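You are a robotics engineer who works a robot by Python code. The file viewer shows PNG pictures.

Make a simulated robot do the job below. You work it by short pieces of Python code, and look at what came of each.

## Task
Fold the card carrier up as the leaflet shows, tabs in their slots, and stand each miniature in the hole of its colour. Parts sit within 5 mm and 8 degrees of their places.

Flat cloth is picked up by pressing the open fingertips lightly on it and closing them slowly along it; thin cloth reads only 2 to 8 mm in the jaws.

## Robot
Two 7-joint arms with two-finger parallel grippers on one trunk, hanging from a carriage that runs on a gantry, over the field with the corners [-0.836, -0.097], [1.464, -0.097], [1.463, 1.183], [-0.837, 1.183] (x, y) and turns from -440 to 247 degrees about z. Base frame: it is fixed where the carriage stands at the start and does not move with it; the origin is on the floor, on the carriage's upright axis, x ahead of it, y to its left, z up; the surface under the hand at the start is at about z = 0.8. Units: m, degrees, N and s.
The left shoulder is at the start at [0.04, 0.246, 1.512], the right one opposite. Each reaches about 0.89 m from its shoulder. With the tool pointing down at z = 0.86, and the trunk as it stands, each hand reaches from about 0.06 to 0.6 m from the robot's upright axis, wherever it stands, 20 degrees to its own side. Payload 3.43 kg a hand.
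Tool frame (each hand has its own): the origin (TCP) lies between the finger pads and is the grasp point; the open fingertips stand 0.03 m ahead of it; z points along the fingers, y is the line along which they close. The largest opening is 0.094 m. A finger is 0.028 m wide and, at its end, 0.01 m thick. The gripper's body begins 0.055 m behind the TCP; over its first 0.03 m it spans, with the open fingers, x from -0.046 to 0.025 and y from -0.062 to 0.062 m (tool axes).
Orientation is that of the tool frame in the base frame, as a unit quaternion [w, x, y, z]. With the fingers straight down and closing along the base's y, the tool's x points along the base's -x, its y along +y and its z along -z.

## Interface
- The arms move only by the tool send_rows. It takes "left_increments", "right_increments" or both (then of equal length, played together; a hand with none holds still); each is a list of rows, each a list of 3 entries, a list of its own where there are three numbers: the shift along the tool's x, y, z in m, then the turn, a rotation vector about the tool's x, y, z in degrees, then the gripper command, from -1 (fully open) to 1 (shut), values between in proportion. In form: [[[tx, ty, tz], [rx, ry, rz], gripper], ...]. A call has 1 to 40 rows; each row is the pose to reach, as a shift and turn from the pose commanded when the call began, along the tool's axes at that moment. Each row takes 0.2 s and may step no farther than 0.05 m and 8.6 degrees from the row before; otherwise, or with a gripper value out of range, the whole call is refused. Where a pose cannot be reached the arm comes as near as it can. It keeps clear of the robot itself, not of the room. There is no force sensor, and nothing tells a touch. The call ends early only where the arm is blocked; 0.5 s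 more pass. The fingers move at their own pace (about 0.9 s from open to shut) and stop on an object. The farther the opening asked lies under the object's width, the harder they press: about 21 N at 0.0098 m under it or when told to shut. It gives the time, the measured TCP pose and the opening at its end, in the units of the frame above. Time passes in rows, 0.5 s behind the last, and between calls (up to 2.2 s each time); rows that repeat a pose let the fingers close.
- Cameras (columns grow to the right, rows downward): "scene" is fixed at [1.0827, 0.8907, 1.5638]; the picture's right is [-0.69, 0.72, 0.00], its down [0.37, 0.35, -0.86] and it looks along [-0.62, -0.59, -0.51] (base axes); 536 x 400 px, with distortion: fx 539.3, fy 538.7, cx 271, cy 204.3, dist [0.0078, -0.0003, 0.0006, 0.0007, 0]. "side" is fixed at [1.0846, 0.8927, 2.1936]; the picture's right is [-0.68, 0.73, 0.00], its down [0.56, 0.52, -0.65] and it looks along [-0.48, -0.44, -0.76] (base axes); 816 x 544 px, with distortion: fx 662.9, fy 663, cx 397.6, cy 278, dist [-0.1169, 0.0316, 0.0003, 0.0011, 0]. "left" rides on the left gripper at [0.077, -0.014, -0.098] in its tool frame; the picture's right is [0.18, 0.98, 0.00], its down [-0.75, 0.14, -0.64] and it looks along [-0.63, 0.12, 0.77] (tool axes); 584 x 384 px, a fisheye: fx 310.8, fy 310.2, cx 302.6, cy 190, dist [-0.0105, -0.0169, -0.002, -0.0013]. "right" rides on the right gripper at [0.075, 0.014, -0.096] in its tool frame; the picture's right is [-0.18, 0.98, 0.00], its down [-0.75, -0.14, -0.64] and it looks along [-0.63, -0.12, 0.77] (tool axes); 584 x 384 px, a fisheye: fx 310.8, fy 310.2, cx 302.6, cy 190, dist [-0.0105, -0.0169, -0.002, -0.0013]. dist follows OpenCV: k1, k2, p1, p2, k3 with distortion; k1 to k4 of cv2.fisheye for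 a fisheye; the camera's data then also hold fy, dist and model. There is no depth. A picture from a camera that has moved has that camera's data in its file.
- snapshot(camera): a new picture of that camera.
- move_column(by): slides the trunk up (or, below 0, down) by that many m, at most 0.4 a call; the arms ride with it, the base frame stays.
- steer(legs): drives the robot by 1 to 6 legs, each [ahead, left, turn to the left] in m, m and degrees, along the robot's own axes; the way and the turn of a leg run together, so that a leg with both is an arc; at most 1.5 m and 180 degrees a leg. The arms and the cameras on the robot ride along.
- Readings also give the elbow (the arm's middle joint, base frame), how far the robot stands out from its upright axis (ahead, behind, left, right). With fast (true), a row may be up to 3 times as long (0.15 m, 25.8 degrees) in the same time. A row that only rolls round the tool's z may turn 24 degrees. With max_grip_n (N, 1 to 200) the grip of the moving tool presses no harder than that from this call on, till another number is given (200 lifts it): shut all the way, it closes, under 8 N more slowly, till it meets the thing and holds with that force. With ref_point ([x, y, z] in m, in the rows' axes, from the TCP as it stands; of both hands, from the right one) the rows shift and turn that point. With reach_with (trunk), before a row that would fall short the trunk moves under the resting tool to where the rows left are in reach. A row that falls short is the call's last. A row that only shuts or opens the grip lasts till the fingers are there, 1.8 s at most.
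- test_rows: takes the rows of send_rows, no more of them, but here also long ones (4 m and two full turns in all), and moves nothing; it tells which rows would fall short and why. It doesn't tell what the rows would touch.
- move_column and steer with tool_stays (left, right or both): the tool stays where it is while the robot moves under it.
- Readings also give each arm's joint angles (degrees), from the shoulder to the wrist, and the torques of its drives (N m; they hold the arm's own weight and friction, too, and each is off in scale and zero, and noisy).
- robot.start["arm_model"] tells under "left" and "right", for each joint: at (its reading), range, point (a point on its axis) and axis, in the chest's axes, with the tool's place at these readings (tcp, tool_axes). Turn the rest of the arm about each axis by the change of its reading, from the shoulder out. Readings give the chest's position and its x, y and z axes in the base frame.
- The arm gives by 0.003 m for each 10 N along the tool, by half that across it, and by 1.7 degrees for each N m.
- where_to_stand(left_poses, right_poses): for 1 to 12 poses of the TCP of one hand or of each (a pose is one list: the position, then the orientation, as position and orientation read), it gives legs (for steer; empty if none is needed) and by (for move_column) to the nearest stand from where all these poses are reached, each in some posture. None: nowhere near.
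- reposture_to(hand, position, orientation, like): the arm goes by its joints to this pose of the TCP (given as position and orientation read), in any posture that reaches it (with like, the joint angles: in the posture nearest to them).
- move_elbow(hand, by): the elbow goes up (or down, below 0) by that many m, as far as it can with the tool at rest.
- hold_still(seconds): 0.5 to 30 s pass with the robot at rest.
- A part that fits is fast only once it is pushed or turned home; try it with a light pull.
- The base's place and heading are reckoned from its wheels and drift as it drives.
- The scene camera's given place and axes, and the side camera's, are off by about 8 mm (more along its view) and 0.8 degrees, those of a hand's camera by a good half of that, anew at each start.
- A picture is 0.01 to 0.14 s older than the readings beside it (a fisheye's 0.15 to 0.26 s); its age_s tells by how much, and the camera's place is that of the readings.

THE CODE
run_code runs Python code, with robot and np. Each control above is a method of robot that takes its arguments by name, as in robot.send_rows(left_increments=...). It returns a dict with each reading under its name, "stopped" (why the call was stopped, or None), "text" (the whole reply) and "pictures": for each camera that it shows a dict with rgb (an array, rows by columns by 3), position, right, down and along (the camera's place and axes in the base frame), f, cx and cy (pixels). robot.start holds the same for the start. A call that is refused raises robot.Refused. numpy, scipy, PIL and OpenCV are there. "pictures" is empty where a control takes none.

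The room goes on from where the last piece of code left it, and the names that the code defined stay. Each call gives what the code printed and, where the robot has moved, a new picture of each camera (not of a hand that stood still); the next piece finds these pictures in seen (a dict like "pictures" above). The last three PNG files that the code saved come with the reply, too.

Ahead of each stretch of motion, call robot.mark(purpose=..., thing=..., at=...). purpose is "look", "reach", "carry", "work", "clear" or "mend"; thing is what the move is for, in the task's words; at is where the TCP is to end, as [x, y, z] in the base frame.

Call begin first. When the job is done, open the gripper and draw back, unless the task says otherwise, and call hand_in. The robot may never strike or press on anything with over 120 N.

Request:
begin()

```text
The code runs in /workdir/runs/start0.
t: 0.0
left_position: [0.2415, 0.3081, 1.0449]
left_orientation: [0.001, 0.0, 1.0, 0.0]
left_width: 0.0941
left_joint angles: [-31.5, -1.6, 7.9, 130.7, 16.2, -99.7, -23.6]
left_joint torques: [0.6, 1.11, 0.5, 8.81, 0.0, -0.01, -0.03]
left_elbow: [-0.109, 0.2385, 1.2035]
right_position: [0.592, -0.0322, 1.0709]
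right_orientation: [0.001, 0.001, 1.0, -0.001]
right_width: 0.0942
right_joint angles: [35.5, -12.3, -15.3, 57.6, -9.0, -94.9, 28.5]
right_joint torques: [20.7, -4.97, -0.51, 8.28, -0.25, 0.01, -0.01]
right_elbow: [0.2541, -0.1671, 1.2614]
trunk travel left (down, up): [-0.665, 0.116]
robot x, y, heading: [-0.0032, 0.0024, -0.2]
stands out: [0.645, 0.178, 0.37, 0.314]
chest position: [-0.0009, 0.0005, 1.5114]
chest axes: [[1.0, 0.0, 0.0], [0.0, 1.0, 0.0], [0.0, 0.0, 1.0]]
at 0 s; pictures: scene, right, left, side
```

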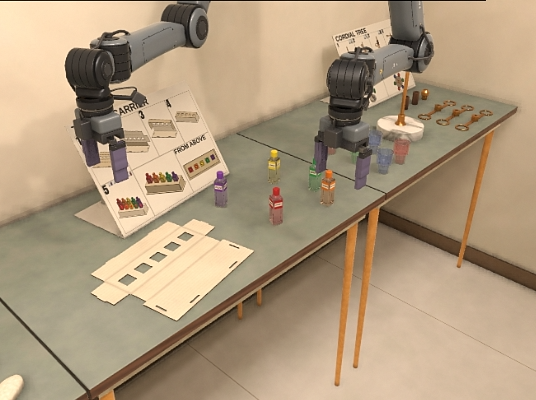

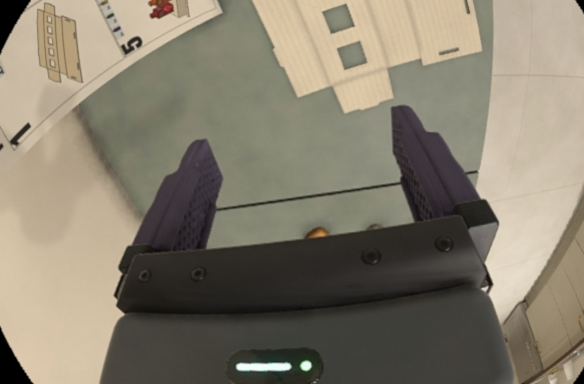

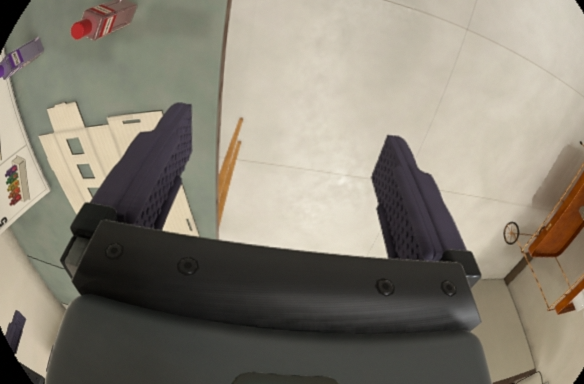

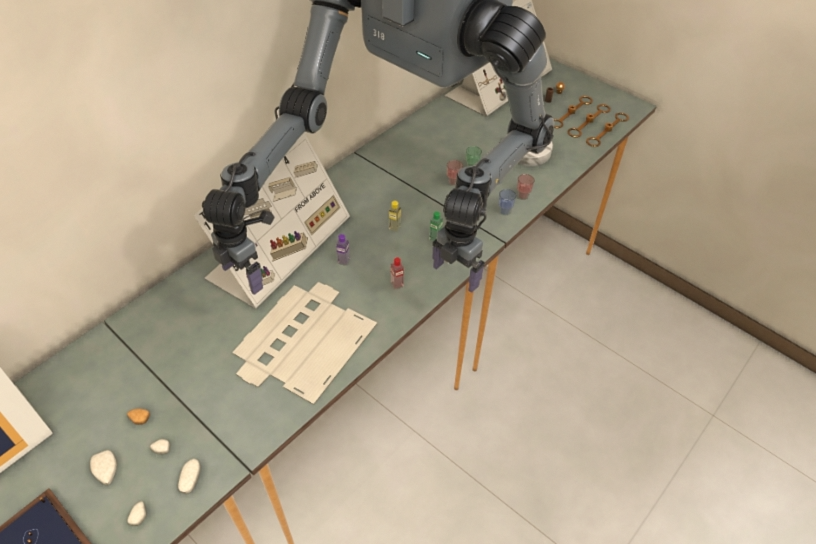

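```python
from PIL import Image
import cv2, pprint
S=robot.start
print(S.keys())
for k,v in S['pictures'].items():
    print(k,{a:(b if a!='rgb' else b.shape) for a,b in v.items()})
pprint.pprint(S['arm_model'])
def crop(p,box,s,name):
    im=Image.fromarray(p['rgb'] if isinstance(p,dict) else p).crop(box)
    im=im.resize((int(im.width*s),int(im.height*s)),Image.LANCZOS); im.save(name)
crop(S['pictures']['scene'],(60,70,260,250),6,'a.png')
crop(S['pictures']['side'],(180,120,400,420),4,'b.png')
crop(S['pictures']['scene'],(80,200,270,330),6,'c.png')
```

```text
dict_keys(['stopped', 'text', 't', 'left_position', 'left_orientation', 'left_width', 'left_joint angles', 'left_joint torques', 'left_elbow', 'right_position', 'right_orientation', 'right_width', 'right_joint angles', 'right_joint torques', 'right_elbow', 'trunk travel left (down, up)', 'robot x, y, heading', 'stands out', 'chest position', 'chest axes', 'pictures', 'arm_model'])
scene {'position': array([1.0827, 0.8907, 1.5638]), 'right': array([-0.6896,  0.7242,  0.    ]), 'down': array([ 0.3729,  0.355 , -0.8573]), 'along': array([-0.6209, -0.5911, -0.5148]), 'f': 539.3, 'cx': 271.0, 'cy': 204.3, 'fy': 538.7, 'dist': array([ 0.0078, -0.0003,  0.0006,  0.0007,  0.    ]), 'model': 'radial', 'age_s': 0.048, 'rgb': (400, 536, 3)}
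right {'position': array([ 0.5175, -0.0191,  1.1659]), 'right': array([1.844e-01, 9.829e-01, 8.000e-04]), 'down': array([ 0.7531, -0.1418,  0.6425]), 'along': array([ 0.6316, -0.1178, -0.7664]), 'f': 310.8, 'cx': 302.6, 'cy': 190.0, 'fy': 310.2, 'dist': array([-0.0105, -0.0169, -0.002 , -0.0013]), 'model': 'fisheye', 'age_s': 0.2, 'rgb': (384, 584, 3)}
left {'position': array([0.1653, 0.2944, 1.1429]), 'right': array([-0.1855,  0.9826, -0.0013]), 'down': array([0.7532, 0.143 , 0.642 ]), 'along': array([ 0.6311,  0.1181, -0.7667]), 'f': 310.8, 'cx': 302.6, 'cy': 190.0, 'fy': 310.2, 'dist': array([-0.0105, -0.0169, -0.002 , -0.0013]), 'model': 'fisheye', 'age_s': 0.215, 'rgb': (384, 584, 3)}
side {'position': array([1.0846, 0.8927, 2.1936]), 'right': array([-0.6807,  0.7326,  0.    ]), 'down': array([ 0.5561,  0.5167, -0.651 ]), 'along': array([-0.4769, -0.4431, -0.7591]), 'f': 662.9, 'cx': 397.6, 'cy': 278.0, 'fy': 663.0, 'dist': array([-0.1169,  0.0316,  0.0003,  0.0011,  0.    ]), 'model': 'radial', 'age_s': 0.023, 'rgb': (544, 816, 3)}
{'left': {'at': [-31.46, -1.65, 7.86, 130.73, 16.21, -99.71, -23.56],
          'axis': [[0.0, -1.0, 0.0],
                   [0.853, 0.0, -0.5219],
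                   [0.5217, 0.0288, 0.8526],
                   [0.1316, -0.9902, -0.0471],
                   [-0.1546, -0.0674, 0.9857],
                   [0.3996, -0.9167, 0.0],
                   [-0.0001, 0.0, 1.0]],
          'point': [[0.04, 0.1732, 0.0],
                    [0.04, 0.2462, 0.0],
                    [-0.013, 0.2433, -0.0866],
                    [-0.1104, 0.2407, -0.3051],
                    [0.1716, 0.2775, -0.2901],
                    [0.2422, 0.3083, -0.2769],
                    [0.2422, 0.3083, -0.3319]],
          'range': [[-66.0, 170.0],
                    [-23.0, 147.0],
                    [-147.0, 147.0],
                    [2.0, 144.0],
                    [-84.0, 84.0],
                    [-115.0, 115.0],
                    [-172.0, 172.0]],
          'slides': [False, False, False, False, False, False, False],
          'tcp': [0.2422, 0.3083, -0.4669],
          'tool_axes': [[-1.0, 0.0002, -0.0001],
                        [0.0002, 1.0, 0.0],
                        [0.0001, 0.0, -1.0]]},
 'right': {'at': [35.5, -12.32, -15.34, 57.59, -9.01, -94.95, 28.54],
           'axis': [[0.0, -1.0, 0.0],
                    [-0.8142, 0.0, -0.5807],
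                    [0.5673, 0.2134, -0.7954],
                    [0.3348, -0.9422, -0.014],
                    [0.0756, 0.0416, -0.9963],
                    [0.4777, -0.8785, -0.0005],
                    [-0.0002, 0.0004, -1.0]],
           'point': [[0.04, -0.1732, 0.0],
                     [0.04, -0.2462, 0.0],
                     [0.0977, -0.2245, -0.0808],
                     [0.2557, -0.1658, -0.2505],
                     [0.5239, -0.0704, -0.2576],
                     [0.5923, -0.0332, -0.2508],
                     [0.5923, -0.0332, -0.3058]],
           'range': [[-66.0, 170.0],
                     [-23.0, 147.0],
                     [-147.0, 147.0],
                     [2.0, 144.0],
                     [-84.0, 84.0],
                     [-115.0, 115.0],
                     [-172.0, 172.0]],
           'slides': [False, False, False, False, False, False, False],
           'tcp': [0.5923, -0.0331, -0.4408],
           'tool_axes': [[-1.0, 0.0001, 0.0002],
                         [0.0001, 1.0, 0.0004],
                         [-0.0002, 0.0004, -1.0]]}}
at 0 s; pictures: a.png, b.png, c.png
```

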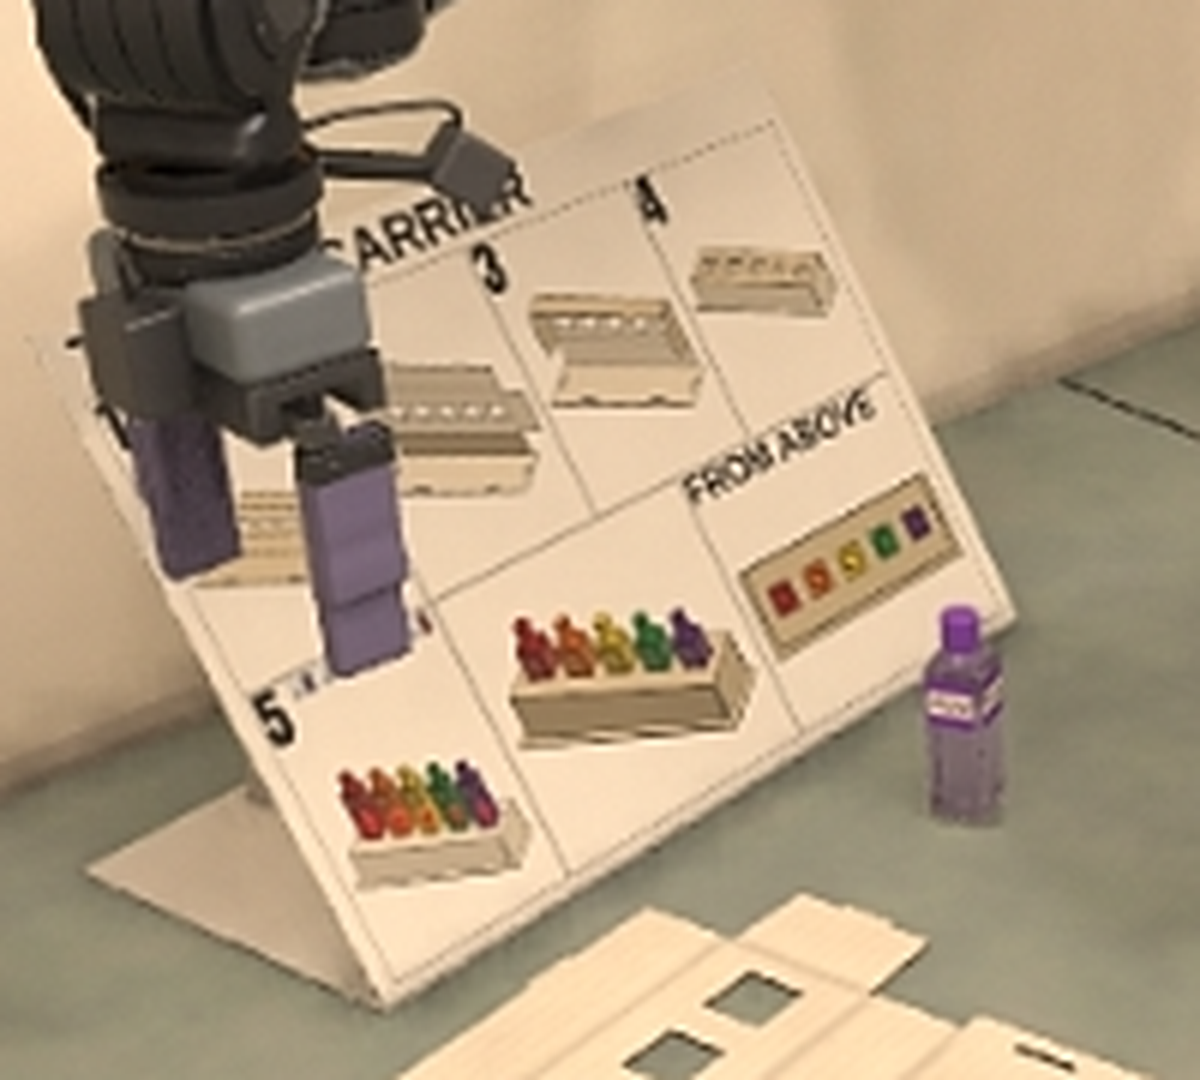

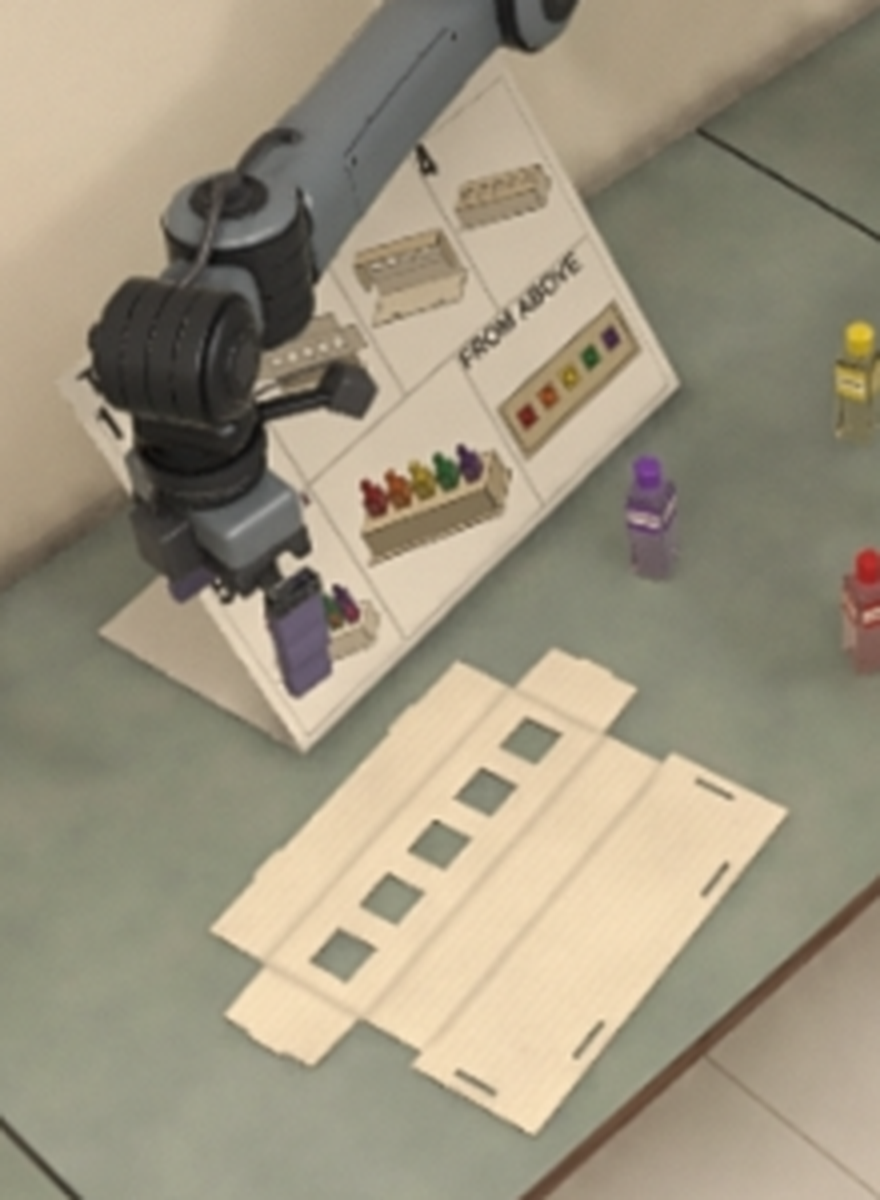

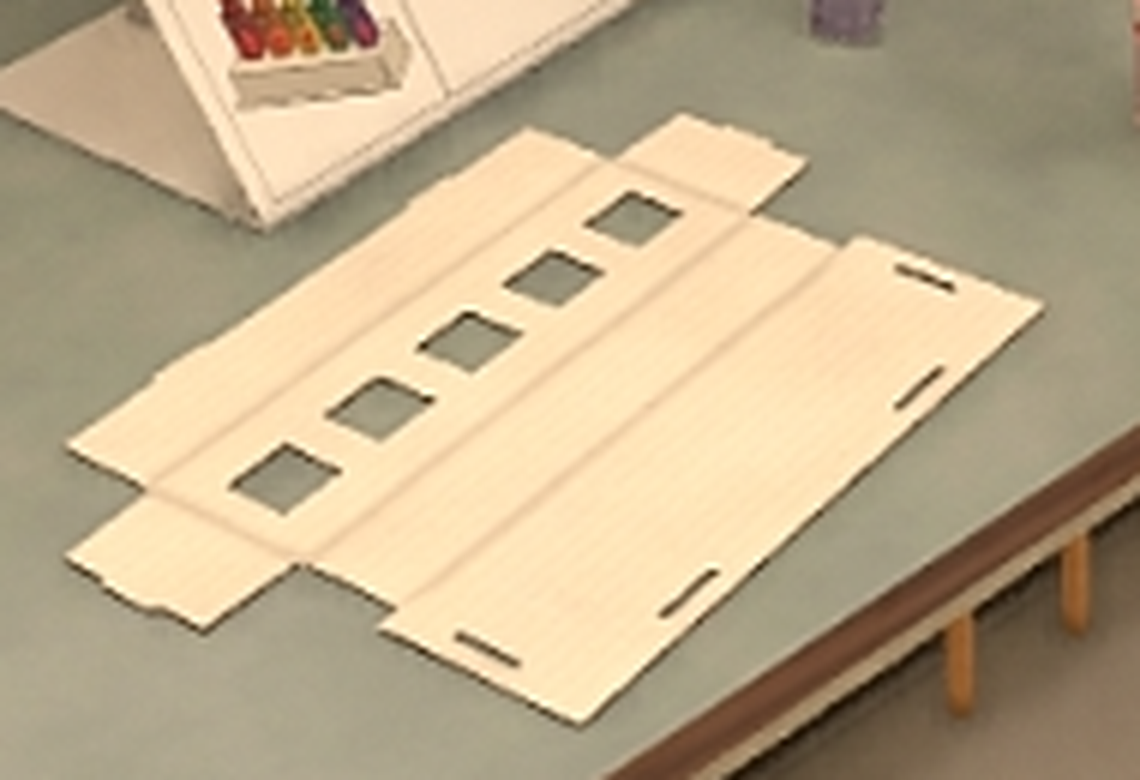

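```python
from scipy.spatial.transform import Rotation as Rot
def camR(p): 
    R=np.array([p['right'],p['down'],p['along']],float)
    u,s,vt=np.linalg.svd(R); return u@vt
def Kof(p): return np.array([[p['f'],0,p['cx']],[0,p.get('fy',p['f']),p['cy']],[0,0,1.]])
def proj(p,X):
    X=np.atleast_2d(np.array(X,float)); c=(X-p['position'])@camR(p).T
    d=np.array(p['dist'],float)
    if p['model']=='fisheye':
        r=np.hypot(c[:,0],c[:,1]); th=np.arctan2(r,c[:,2])
        td=th*(1+d[0]*th**2+d[1]*th**4+d[2]*th**6+d[3]*th**8)
        s=td/np.maximum(r,1e-12); x=c[:,0]*s;y=c[:,1]*s
    else:
        a=c[:,0]/c[:,2];b=c[:,1]/c[:,2];r2=a*a+b*b
        k=1+d[0]*r2+d[1]*r2**2+d[4]*r2**3
        x=a*k+2*d[2]*a*b+d[3]*(r2+2*a*a); y=b*k+d[2]*(r2+2*b*b)+2*d[3]*a*b
    return np.c_[p['f']*x+p['cx'],p['fy']*y+p['cy']]
def ray(p,uv):
    uv=np.atleast_2d(np.array(uv,float)); d=np.array(p['dist'],float)
    if p['model']=='fisheye':
        x=(uv[:,0]-p['cx'])/p['f'];y=(uv[:,1]-p['cy'])/p['fy'];td=np.hypot(x,y);th=td.copy()
        for i in range(30):
            th=td/(1+d[0]*th**2+d[1]*th**4+d[2]*th**6+d[3]*th**8)
        s=np.sin(th)/np.maximum(td,1e-12); c=np.c_[x*s,y*s,np.cos(th)]
    else:
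        n=cv2.undistortPoints(uv.reshape(-1,1,2),Kof(p),d).reshape(-1,2); c=np.c_[n,np.ones(len(n))]
        c/=np.linalg.norm(c,axis=1)[:,None]
    return c@camR(p)
def onz(p,uv,z):
    r=ray(p,uv); t=(z-p['position'][2])/r[:,2]; return p['position']+r*t[:,None]
def tri(obs):
    A=np.zeros((3,3));b=np.zeros(3)
    for p,uv in obs:
        r=ray(p,uv)[0];M=np.eye(3)-np.outer(r,r);A+=M;b+=M@p['position']
    X=np.linalg.solve(A,b)
    return X,[np.round(proj(p,X)[0]-uv,1) for p,uv in obs]
def rect(p,o,u,v,W,H,res):
    o,u,v=map(lambda a:np.array(a,float),(o,u,v))
    I,J=np.meshgrid(np.arange(int(W/res)),np.arange(int(H/res)))
    X=o+I.reshape(-1,1)*res*u+J.reshape(-1,1)*res*v
    uv=proj(p,X).astype(np.float32)
    return cv2.remap(p['rgb'],uv[:,0].reshape(I.shape),uv[:,1].reshape(I.shape),cv2.INTER_CUBIC)
np.set_printoptions(precision=4,suppress=True,linewidth=160)
P0=S['pictures']
def sc(x,y): return (80+x/6-.5,200+y/6-.5)
def sd(x,y): return (180+x/4-.5,120+y/4-.5)
for a,b in [((580,724),(535,1134)),((1045,305),(788,811)),((66,443),(210,931)),((527,127),(458,661)),((380,627),(414,1066))]:
    print(tri([(P0['scene'],sc(*a)),(P0['side'],sd(*b))]))
ims=[rect(P0[k],(0.8,-0.3,0.8),(-1,0,0),(0,1,0),0.9,0.65,0.001) for k in ['scene','side','right','left']]
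Image.fromarray(np.vstack([np.hstack(ims[:2]),np.hstack(ims[2:])])).save('a.png')
crop(P0['right'],(0,0,300,160),4,'b.png')
crop(P0['right'],(230,0,500,130),5,'c.png')
```

```text
(array([0.6439, 0.2156, 0.83  ]), [array([-1. ,  0.1]), array([ 0.8, -0.2])])
(array([0.3714, 0.1568, 0.8253]), [array([-0.3,  0. ]), array([ 0.3, -0. ])])
(array([ 0.6832, -0.0395,  0.828 ]), [array([-2.1,  0.5]), array([ 1.7, -0.5])])
(array([ 0.431 , -0.0955,  0.8233]), [array([-0.7,  0.1]), array([ 0.6, -0.1])])
(array([0.6613, 0.128 , 0.8288]), [array([-1.3,  0.2]), array([ 1. , -0.3])])
at 0 s; pictures: a.png, b.png, c.png
```

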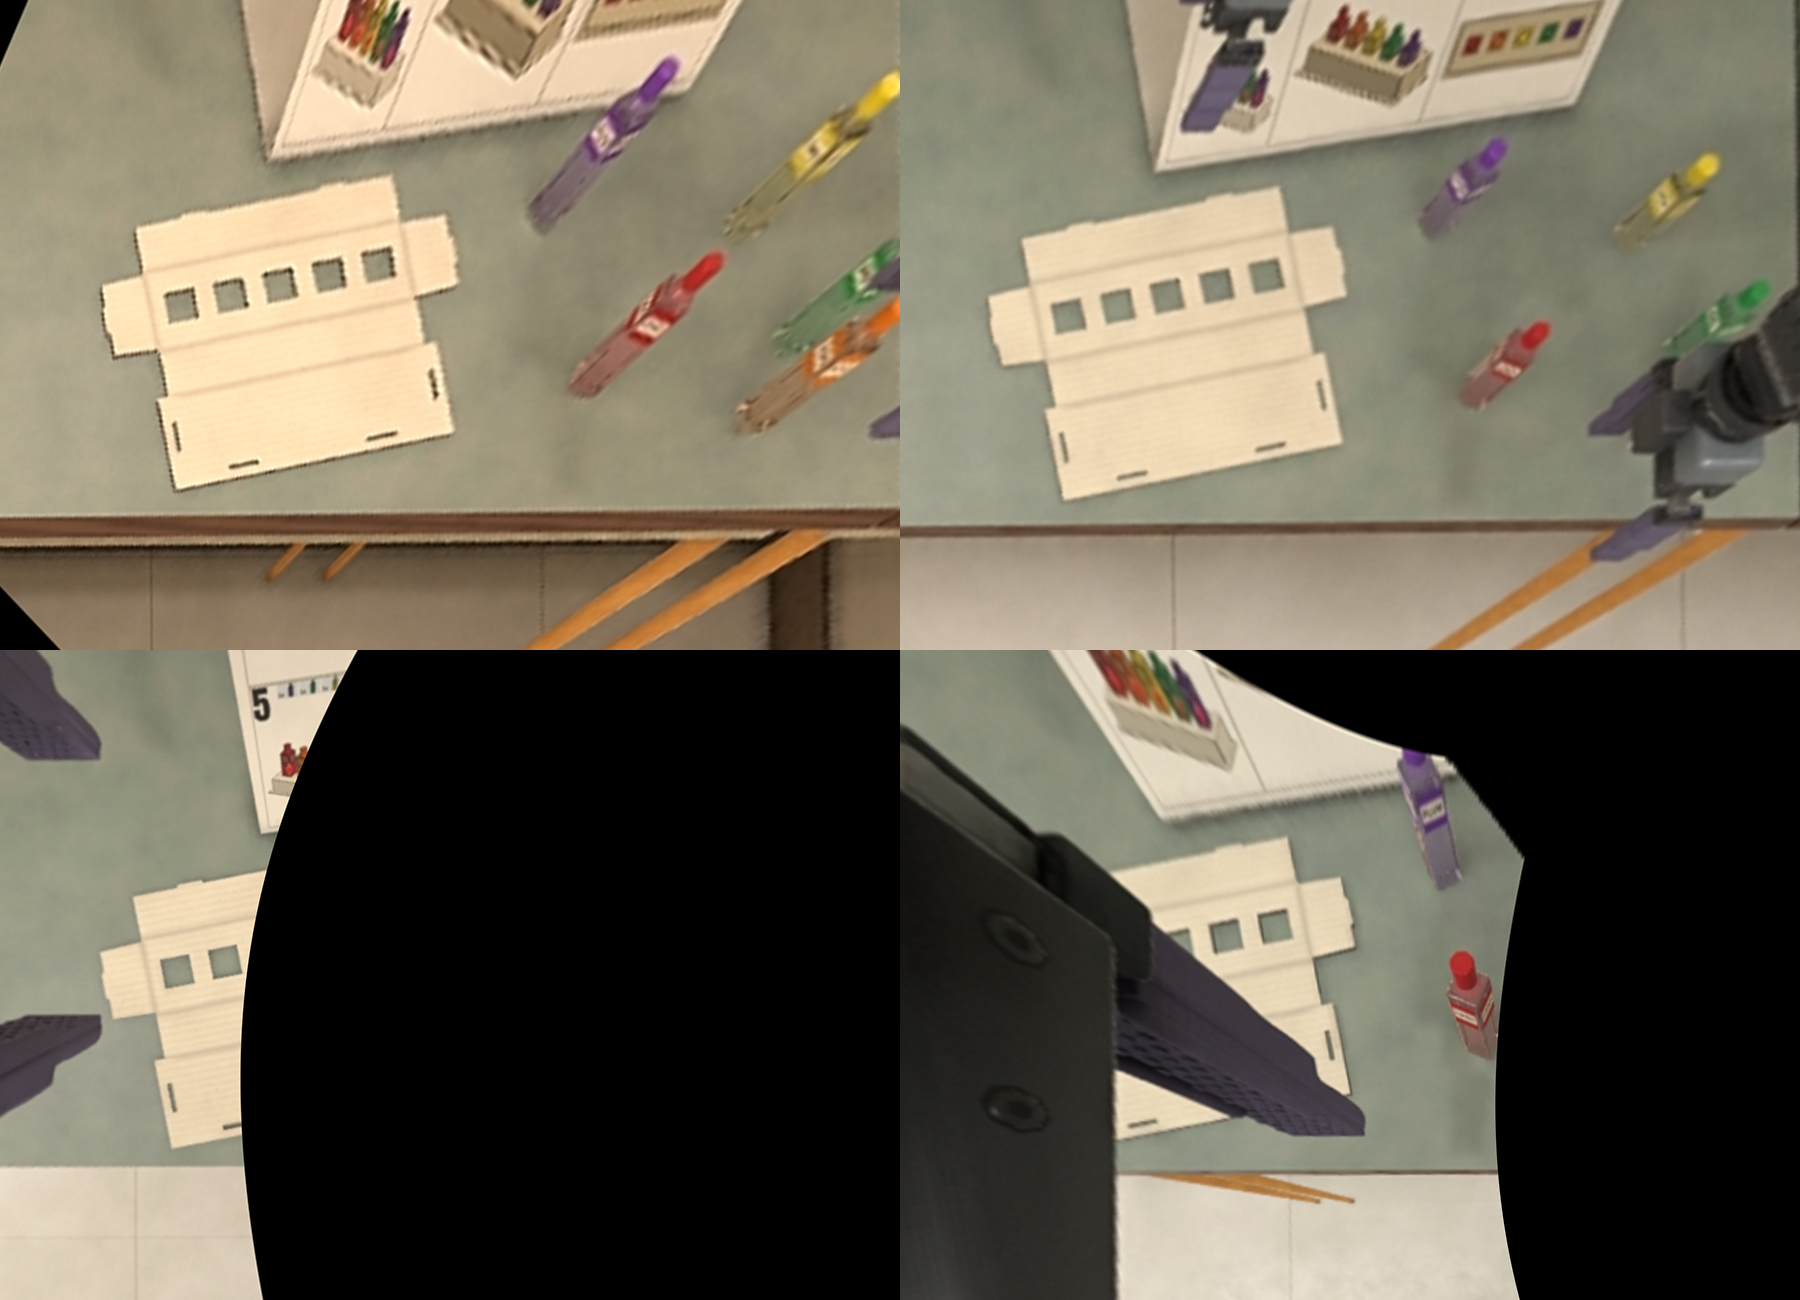

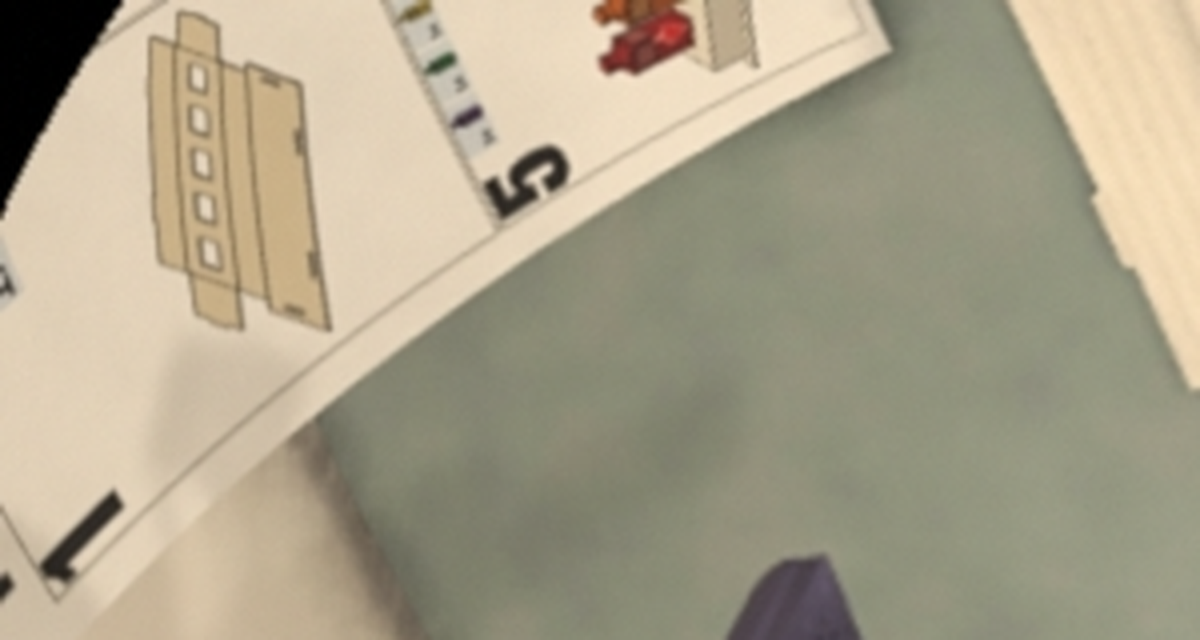

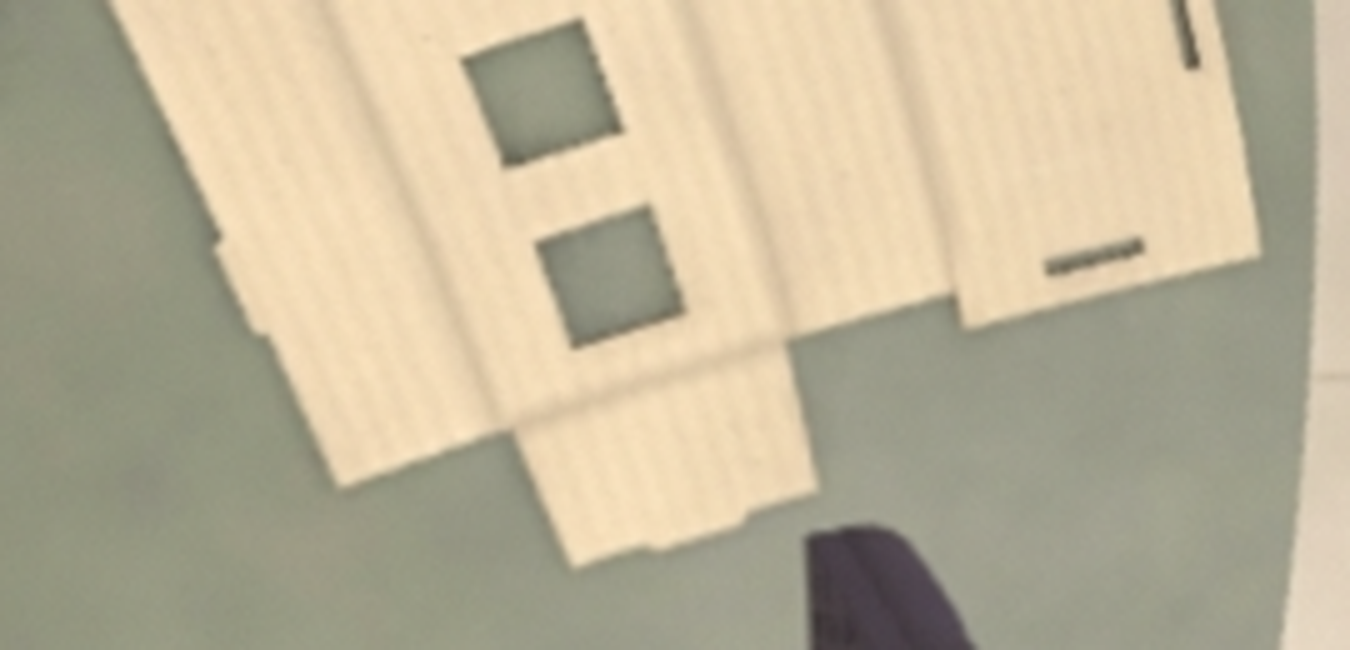

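```python
def sa(x,y): return (60+x/6-.5,70+y/6-.5)
def warp(p,c4,W,H):
    # c4: pixel corners TL,TR,BR,BL ; undistort through rays
    R=camR(p); n=ray(p,c4)@R.T; n=n[:,:2]/n[:,2:]
    Hm=cv2.getPerspectiveTransform(np.float32([[0,0],[W,0],[W,H],[0,H]]),np.float32(n))
    I,J=np.meshgrid(np.arange(W),np.arange(H))
    q=np.c_[I.ravel(),J.ravel(),np.ones(I.size)]@Hm.T; q=q/q[:,2:]
    uv=proj(p,p['position']+q@R).astype(np.float32)
    return cv2.remap(p['rgb'],uv[:,0].reshape(I.shape),uv[:,1].reshape(I.shape),cv2.INTER_LANCZOS4)
Ls=[sa(25,338),sa(760,58),sa(1017,618),sa(388,1010)]
Ld=[sd(57,385),sd(505,60),sd(680,383),sd(306,752)]
Image.fromarray(warp(P0['scene'],Ls,1400,1000)).save('a.png')
Image.fromarray(warp(P0['side'],Ld,1400,1000)).save('b.png')
for a,b in zip(Ls,Ld): print(tri([(P0['scene'],a),(P0['side'],b)]))
```

```text
(array([ 0.5734, -0.26  ,  1.0772]), [array([-1.3,  0.2]), array([ 1.1, -0.3])])
(array([ 0.1887, -0.282 ,  1.0934]), [array([ 0.6, -0. ]), array([-0.6,  0.1])])
(array([ 0.138 , -0.1818,  0.8192]), [array([-0.1,  0. ]), array([ 0.1, -0. ])])
(array([ 0.5504, -0.1103,  0.8226]), [array([-1.2,  0.2]), array([ 1.1, -0.3])])
at 0 s; pictures: a.png, b.png
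```

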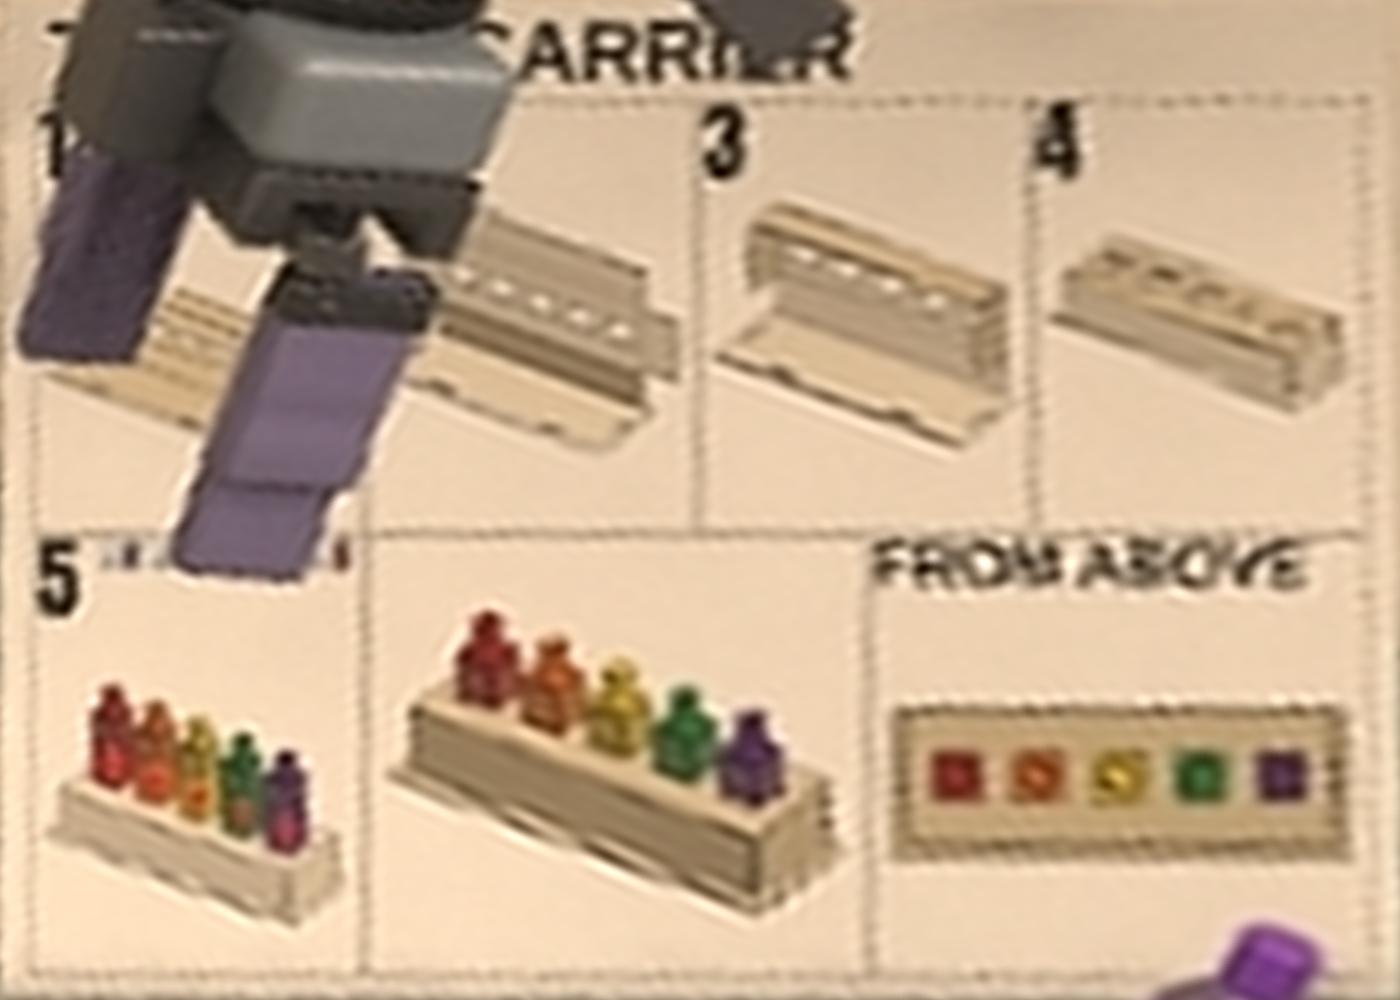

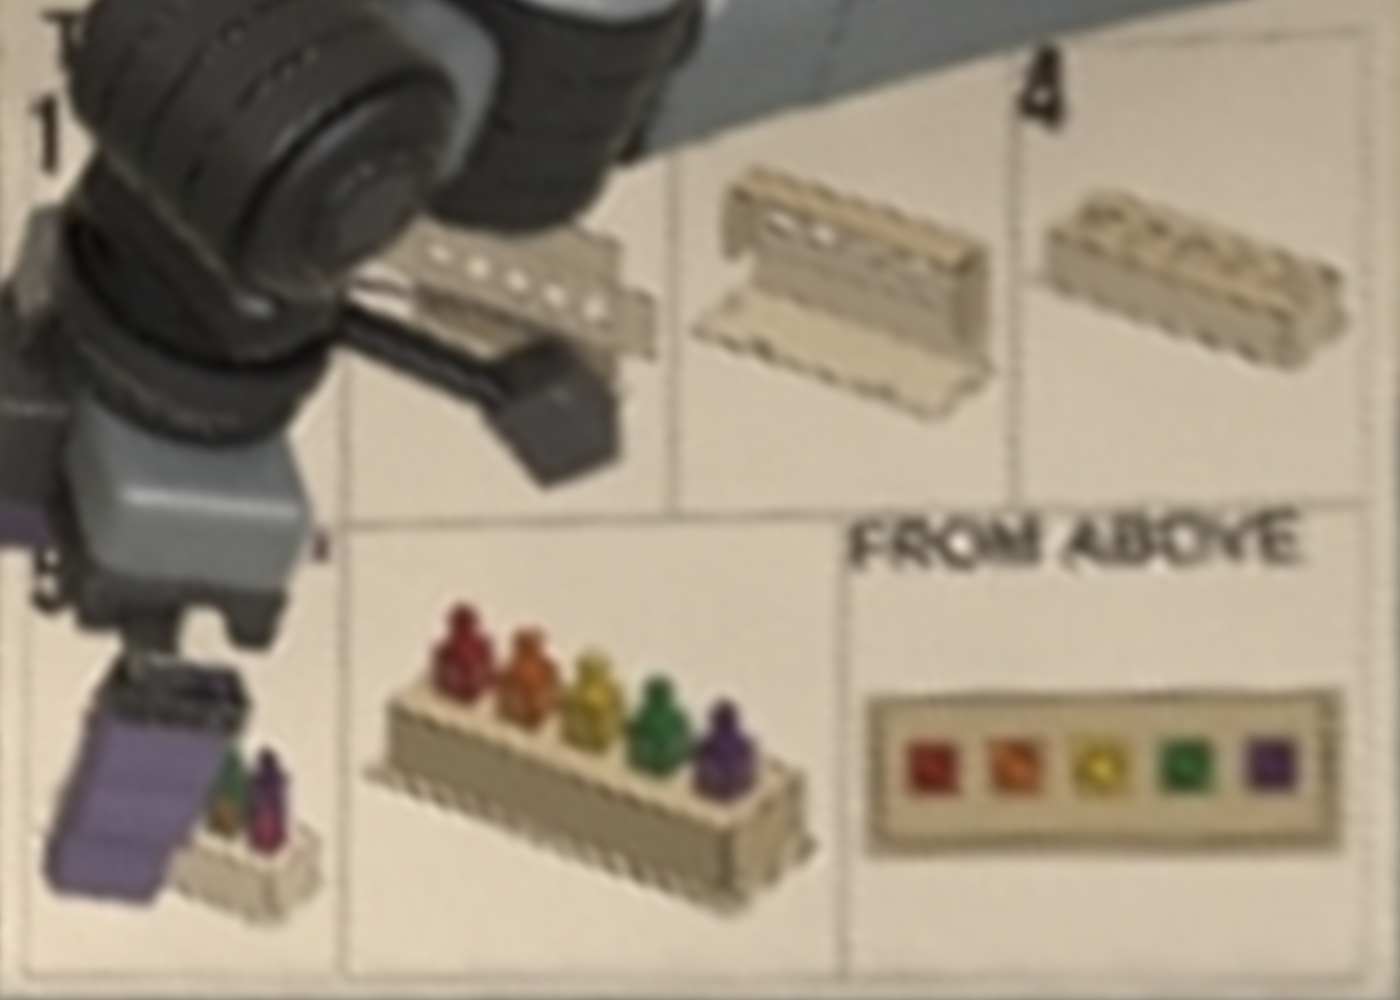

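```python
from scipy.optimize import least_squares
from scipy import ndimage as ndi
# blank outline in its own frame: u along the length (+ toward +x), v from base crease toward the back
names=['Lb','Wb','L','Hw','Wt','Hf','He','We','tl','tw','tu','hs','hp','sl','sw','sv','su','sev','hv']
g0=dict(Lb=.283,Wb=.092,L=.262,Hw=.052,Wt=.070,Hf=.050,He=.043,We=.068,tl=.003,tw=.026,tu=.07,hs=.031,hp=.05,sl=.03,sw=.004,sv=.08,su=.131,sev=.04,hv=.035)
def outline(g):
    G=type('G',(),g); a=G.Lb/2;b=G.L/2; v1=G.Hw;v2=v1+G.Wt;v3=v2+G.Hf;vm=(v1+v2)/2;e=b+G.He
    half=[(0,-G.Wb),(a,-G.Wb),(a,0),(b,0),(b,vm-G.We/2),(e,vm-G.We/2),(e,vm-G.tw/2),(e+G.tl,vm-G.tw/2),(e+G.tl,vm+G.tw/2),(e,vm+G.tw/2),(e,vm+G.We/2),(b,vm+G.We/2),(b,v3),(G.tu+G.tw/2,v3),(G.tu+G.tw/2,v3+G.tl),(G.tu-G.tw/2,v3+G.tl),(G.tu-G.tw/2,v3),(0,v3)]
    out=[np.array(half+[(-x,y) for x,y in half[::-1][1:-1]])]
    def box(cx,cy,w,h): return np.array([(cx-w/2,cy-h/2),(cx-w/2,cy+h/2),(cx+w/2,cy+h/2),(cx+w/2,cy-h/2)])
    for i in range(-2,3): out.append(box(i*G.hp,v1+G.hv,G.hs,G.hs))
    for s in (-1,1):
        out.append(box(s*G.tu,-G.sv,G.sl,G.sw)); out.append(box(s*G.su,-G.sev,G.sw,G.sl))
    return out
def bframe(x,y,z,yaw):
    c,s=np.cos(np.radians(yaw)),np.sin(np.radians(yaw))
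    return np.array([x,y,z]),np.array([c,s,0]),np.array([s,-c,0])
o,U,V=bframe(0.502,0.073,0.802,11.5)
def rectB(p,o,U,V,res=0.0004,u0=.2,v0=.2,W=.4,H=.31):
    return rect(p,o+u0*U+v0*V,-U,-V,W,H,res)
ims=[]
for k in ['scene','side','right','left']:
    im=rectB(P0[k],o,U,V,0.0005).copy()
    for pl in outline(g0):
        cv2.polylines(im,[np.int32(np.c_[(.2-pl[:,0])/.0005,(.2-pl[:,1])/.0005]*16)],True,(255,0,0),1,cv2.LINE_AA,4)
    ims.append(im)
Image.fromarray(np.vstack([np.hstack(ims[:2]),np.hstack(ims[2:])])).save('a.png')

# arm model
AM=S['arm_model']
def fk(h,q):
    m=AM[h];R=np.eye(3);t=np.zeros(3);pts=[]
    for i in range(7):
        a=np.array(m['axis'][i]);a=a/np.linalg.norm(a);p=np.array(m['point'][i])
        pts.append(R@p+t)
        Ri=Rot.from_rotvec(a*np.radians(q[i]-m['at'][i])).as_matrix()
        t=R@(p-Ri@p)+t;R=R@Ri
    return R@np.array(m['tcp'])+t,R@np.array(m['tool_axes']).T,np.array(pts)
print(fk('left',np.zeros(7)));print(fk('right',np.zeros(7)))
```

```text
(array([ 0.0399,  0.2462, -0.89  ]), array([[-1.    , -0.    ,  0.    ],
       [-0.    ,  1.    , -0.0001],
       [-0.    , -0.0001, -1.    ]]), array([[ 0.04  ,  0.1732,  0.    ],
       [ 0.04  ,  0.2462,  0.    ],
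       [ 0.04  ,  0.2462, -0.1016],
       [ 0.0712,  0.2462, -0.3388],
       [ 0.0399,  0.2462, -0.6218],
       [ 0.0399,  0.2462, -0.7   ],
       [ 0.0399,  0.2462, -0.755 ]]))
(array([ 0.04  , -0.2461, -0.8899]), array([[-1.    ,  0.0001, -0.0001],
       [ 0.0001,  1.    , -0.0001],
       [ 0.0001, -0.0001, -1.    ]]), array([[ 0.04  , -0.1732,  0.    ],
       [ 0.04  , -0.2462,  0.    ],
       [ 0.0401, -0.2462, -0.1016],
       [ 0.0713, -0.2461, -0.3388],
       [ 0.0399, -0.2461, -0.6218],
       [ 0.0399, -0.2461, -0.6999],
       [ 0.0399, -0.2462, -0.7549]]))
at 0 s; pictures: a.png
```

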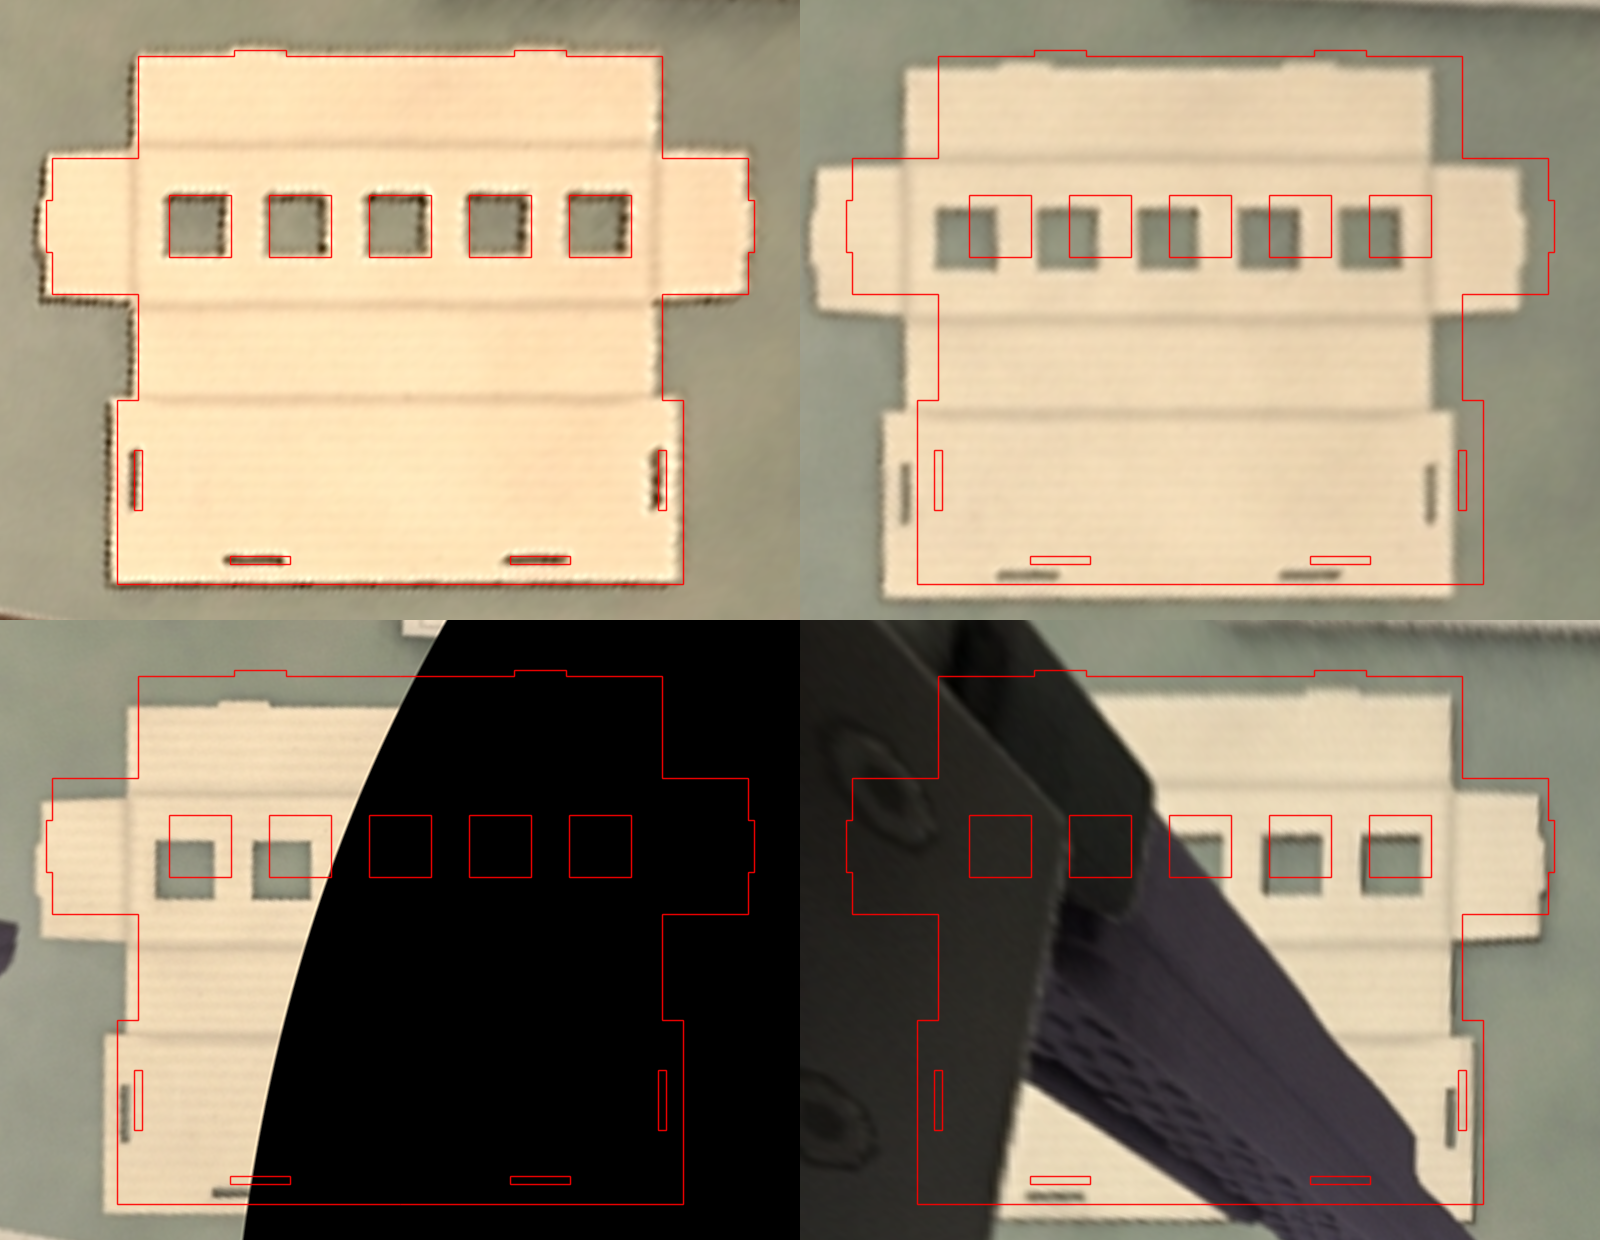

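```python
Z=np.array([0,0,1.])
def unit(v): v=np.array(v,float); return v/np.linalg.norm(v)
def Rxz(x,z):
    z=unit(z);x=unit(np.array(x)-z*np.dot(x,z));return np.c_[x,np.cross(z,x),z]
def rot(a,deg): return Rot.from_rotvec(unit(a)*np.radians(deg)).as_matrix()
def ik(h,p,R,q0,w=0.002):
    rg=np.array(AM[h]['range'])
    def f(q):
        a,B,_=fk(h,q); return np.r_[(a-p)*100,Rot.from_matrix(B@R.T).as_rotvec()*20,(q-q0)*w]
    r=least_squares(f,np.clip(q0,rg[:,0]+1,rg[:,1]-1),bounds=(rg[:,0],rg[:,1]))
    return r.x,np.linalg.norm(r.fun[:6])
o,U,V=bframe(0.508,0.080,0.802,11.5)
def B(u,v,z): return o+u*U+v*V+z*Z
poses={'left':[(B(.153,.085,.03),Rxz(U,-Z)),(B(.153,-.03,.085),Rxz(U,V)),(B(.153,-.055,.07),Rxz(U,V+.36*Z)),(B(.05,-.05,.025),Rxz(-V,-Z+.7*V)),(B(.153,0,.13),Rxz(U,-Z)),(B(.13,-.025,.13),Rxz(-V,-Z))],
 'right':[(B(0,-.06,.025),Rxz(-V,-Z+.7*V)),(B(-.153,0,.13),Rxz(-U,-Z)),(B(-.13,-.025,.13),Rxz(-V,-Z)),(B(0,-.05,.125),Rxz(U,V)),(np.array([.015,.04,.9]),Rxz(-V,-Z)),(np.array([.065,-.07,.9]),Rxz(-V,-Z)),(B(.1,-.04,.1),Rxz(-V,-Z))]}
for d,cz in [(.36,1.51),(.42,1.51),(.42,1.40),(.48,1.40)]:
    c=B(0,-d,0);c[2]=cz;C=np.c_[V,U,Z]
    print(d,cz,c)
    for h in poses:
        for p,R in poses[h]:
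            q,e=ik(h,C.T@(p-c),C.T@R,np.array([10,10,0,80,0,-60,0.]))
            print('  ',h,np.round(q),round(e,2))
```

```text
0.36 1.51 [0.4362 0.4328 1.51  ]
   left [ 16.   7. -26.  55. -31. -63. -39.] 0.0
   left [-14.   1. -37.  48.  54.  44. -56.] 0.0
   left [  2.  -7.  -2.  10.   0.  96. -97.] 0.8
   left [-21.  -9. -27.  76.  29. -21.  -2.] 0.0
   left [ -6.   3. -10.  94. -41. -87. -39.] 0.0
   left [-11.   4. -23.  99.   9. -87.  15.] 0.0
   right [-20. -13. -30.  70.  34. -18.  -3.] 0.0
   right [ -6.   3. -10.  94. -41. -87. -39.] 0.0
   right [-11.   4. -23.  99.   9. -87.  15.] 0.0
   right [-26. -23.  -3.  59. -11.  54.  59.] 0.0
   right [ -5.  -0.  44.  86. -23. -82. -22.] 0.0
   right [  7.   7.  29.  70. -16. -80. -14.] 0.0
   right [  4. -13. -50.  68.  26. -79.  26.] 0.0
0.42 1.51 [0.4243 0.4916 1.51  ]
   left [ 28.   2. -24.  35. -24. -58. -48.] 0.0
   left [ -7.  -1. -35.  44.  49.  42. -57.] 0.0
   left [  6.  -7.  -2.  10.   0.  90. -97.] 1.5
   left [-13. -10. -25.  70.  27. -24.  -1.] 0.0
   left [  4.   2.  -9.  84. -42. -86. -39.] 0.0
   left [ -3.   1. -19.  90.   7. -87.  12.] 0.0
   right [-11. -14. -28.  64.  32. -21.  -1.] 0.0
   right [  4.   2.  -9.  84. -42. -86. -39.] 0.0
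   right [ -3.   1. -19.  90.   7. -87.  12.] 0.0
   right [-18. -23.  -3.  56.  -6.  51.  63.] 0.0
   right [  1.   5.  38.  77. -20. -81. -18.] 0.0
   right [ 17.  12.  23.  56. -14. -76. -12.] 0.0
   right [ 11. -18. -42.  57.  22. -76.  23.] 0.0
0.42 1.4 [0.4243 0.4916 1.4   ]
   left [ 19.   2. -10.  66. -41. -83. -40.] 0.0
   left [-17.  15. -43.  84.  49.  20. -70.] 0.0
   left [-13.   1. -32.  57.  56.  57. -57.] 0.0
   left [-18.  -5. -34.  94.  40. -40.  -9.] 0.0
   left [   0.   -8.   -3.  103.  -29. -106.  -59.] 0.0
   left [  -2.    2.  -20.  107.    4. -105.   16.] 0.0
   right [-17. -10. -38.  89.  46. -37. -12.] 0.0
   right [   0.   -8.   -3.  103.  -29. -106.  -59.] 0.0
   right [  -2.    2.  -20.  107.    4. -105.   16.] 0.0
   right [-33. -23. -15.  87.   1.  33.  63.] 0.0
   right [  2.   0.  40.  97.  -8. -99. -32.] 0.0
   right [ 15.   7.  27.  79.  -9. -96. -20.] 0.0
   right [ 12. -11. -48.  80.  15. -96.  34.] 0.0
0.48 1.4 [0.4123 0.5504 1.4   ]
   left [ 32.   1. -13.  48. -35. -76. -45.] 0.0
   left [ -9.  14. -43.  78.  47.  17. -68.] 0.0
   left [ -6.  -1. -29.  52.  51.  56. -59.] 0.0
   left [ -9.  -5. -33.  87.  36. -44.  -5.] 0.0
   left [  11.   -8.   -0.   91.  -33. -104.  -56.] 0.0
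   left [   7.   -1.  -17.   97.    4. -104.   13.] 0.0
   right [ -8. -10. -37.  82.  42. -41.  -7.] 0.0
   right [  11.   -8.   -0.   91.  -33. -104.  -56.] 0.0
   right [   7.   -1.  -17.   97.    4. -104.   13.] 0.0
   right [-24. -23. -14.  82.   5.  30.  66.] 0.0
   right [  9.   5.  35.  87.  -9. -98. -26.] 0.0
   right [ 25.  11.  23.  64.  -9. -91. -16.] 0.0
   right [ 19. -16. -41.  68.  15. -93.  29.] 0.0
at 0 s; pictures: none, as the robot has not moved
```

```python
th=np.radians(-78.5);D=np.array([0.418,0.521])
M=np.array([[np.sin(th),-(1-np.cos(th))],[1-np.cos(th),np.sin(th)]])/th
leg=np.linalg.solve(M,D);print(leg)
robot.mark(purpose="reach",thing="card carrier",at=[0.505,-0.066,1.07])
r=robot.steer(legs=[[float(leg[0]),float(leg[1]),-78.5]])
print(r['text'])
LOG=[]
def keep(r,tag):
    LOG.append(dict(tag=tag,r=r)); return r
keep(r,'steer')
```

```text
[-0.0064  0.7232]
t: 4.0
left_position: [0.7712, 0.3526, 1.0435]
left_orientation: [0.001, 0.63, 0.777, 0.0]
left_width: 0.0941
left_joint angles: [-31.4, -1.7, 7.9, 130.7, 16.2, -99.7, -23.6]
left_joint torques: [-0.06, 1.16, 0.72, 9.06, -0.03, 0.08, 0.01]
left_elbow: [0.6339, 0.6855, 1.2051]
right_position: [0.5087, -0.0589, 1.0707]
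right_orientation: [0.0, 0.63, 0.777, 0.0]
right_width: 0.0942
right_joint angles: [35.5, -12.3, -15.3, 57.6, -9.0, -94.9, 28.5]
right_joint torques: [21.82, -4.88, -0.86, 8.07, -0.12, -0.02, -0.08]
right_elbow: [0.31, 0.2432, 1.263]
trunk travel left (down, up): [-0.665, 0.116]
robot x, y, heading: [0.4207, 0.5276, -78.0]
stands out: [0.645, 0.178, 0.37, 0.314]
chest position: [0.4195, 0.5274, 1.5116]
chest axes: [[0.2055, -0.9786, 0.0], [0.9786, 0.2055, -0.0001], [0.0001, 0.0, 1.0]]
cut short: leg 1
at 4 s; pictures: scene, right, left, side
```

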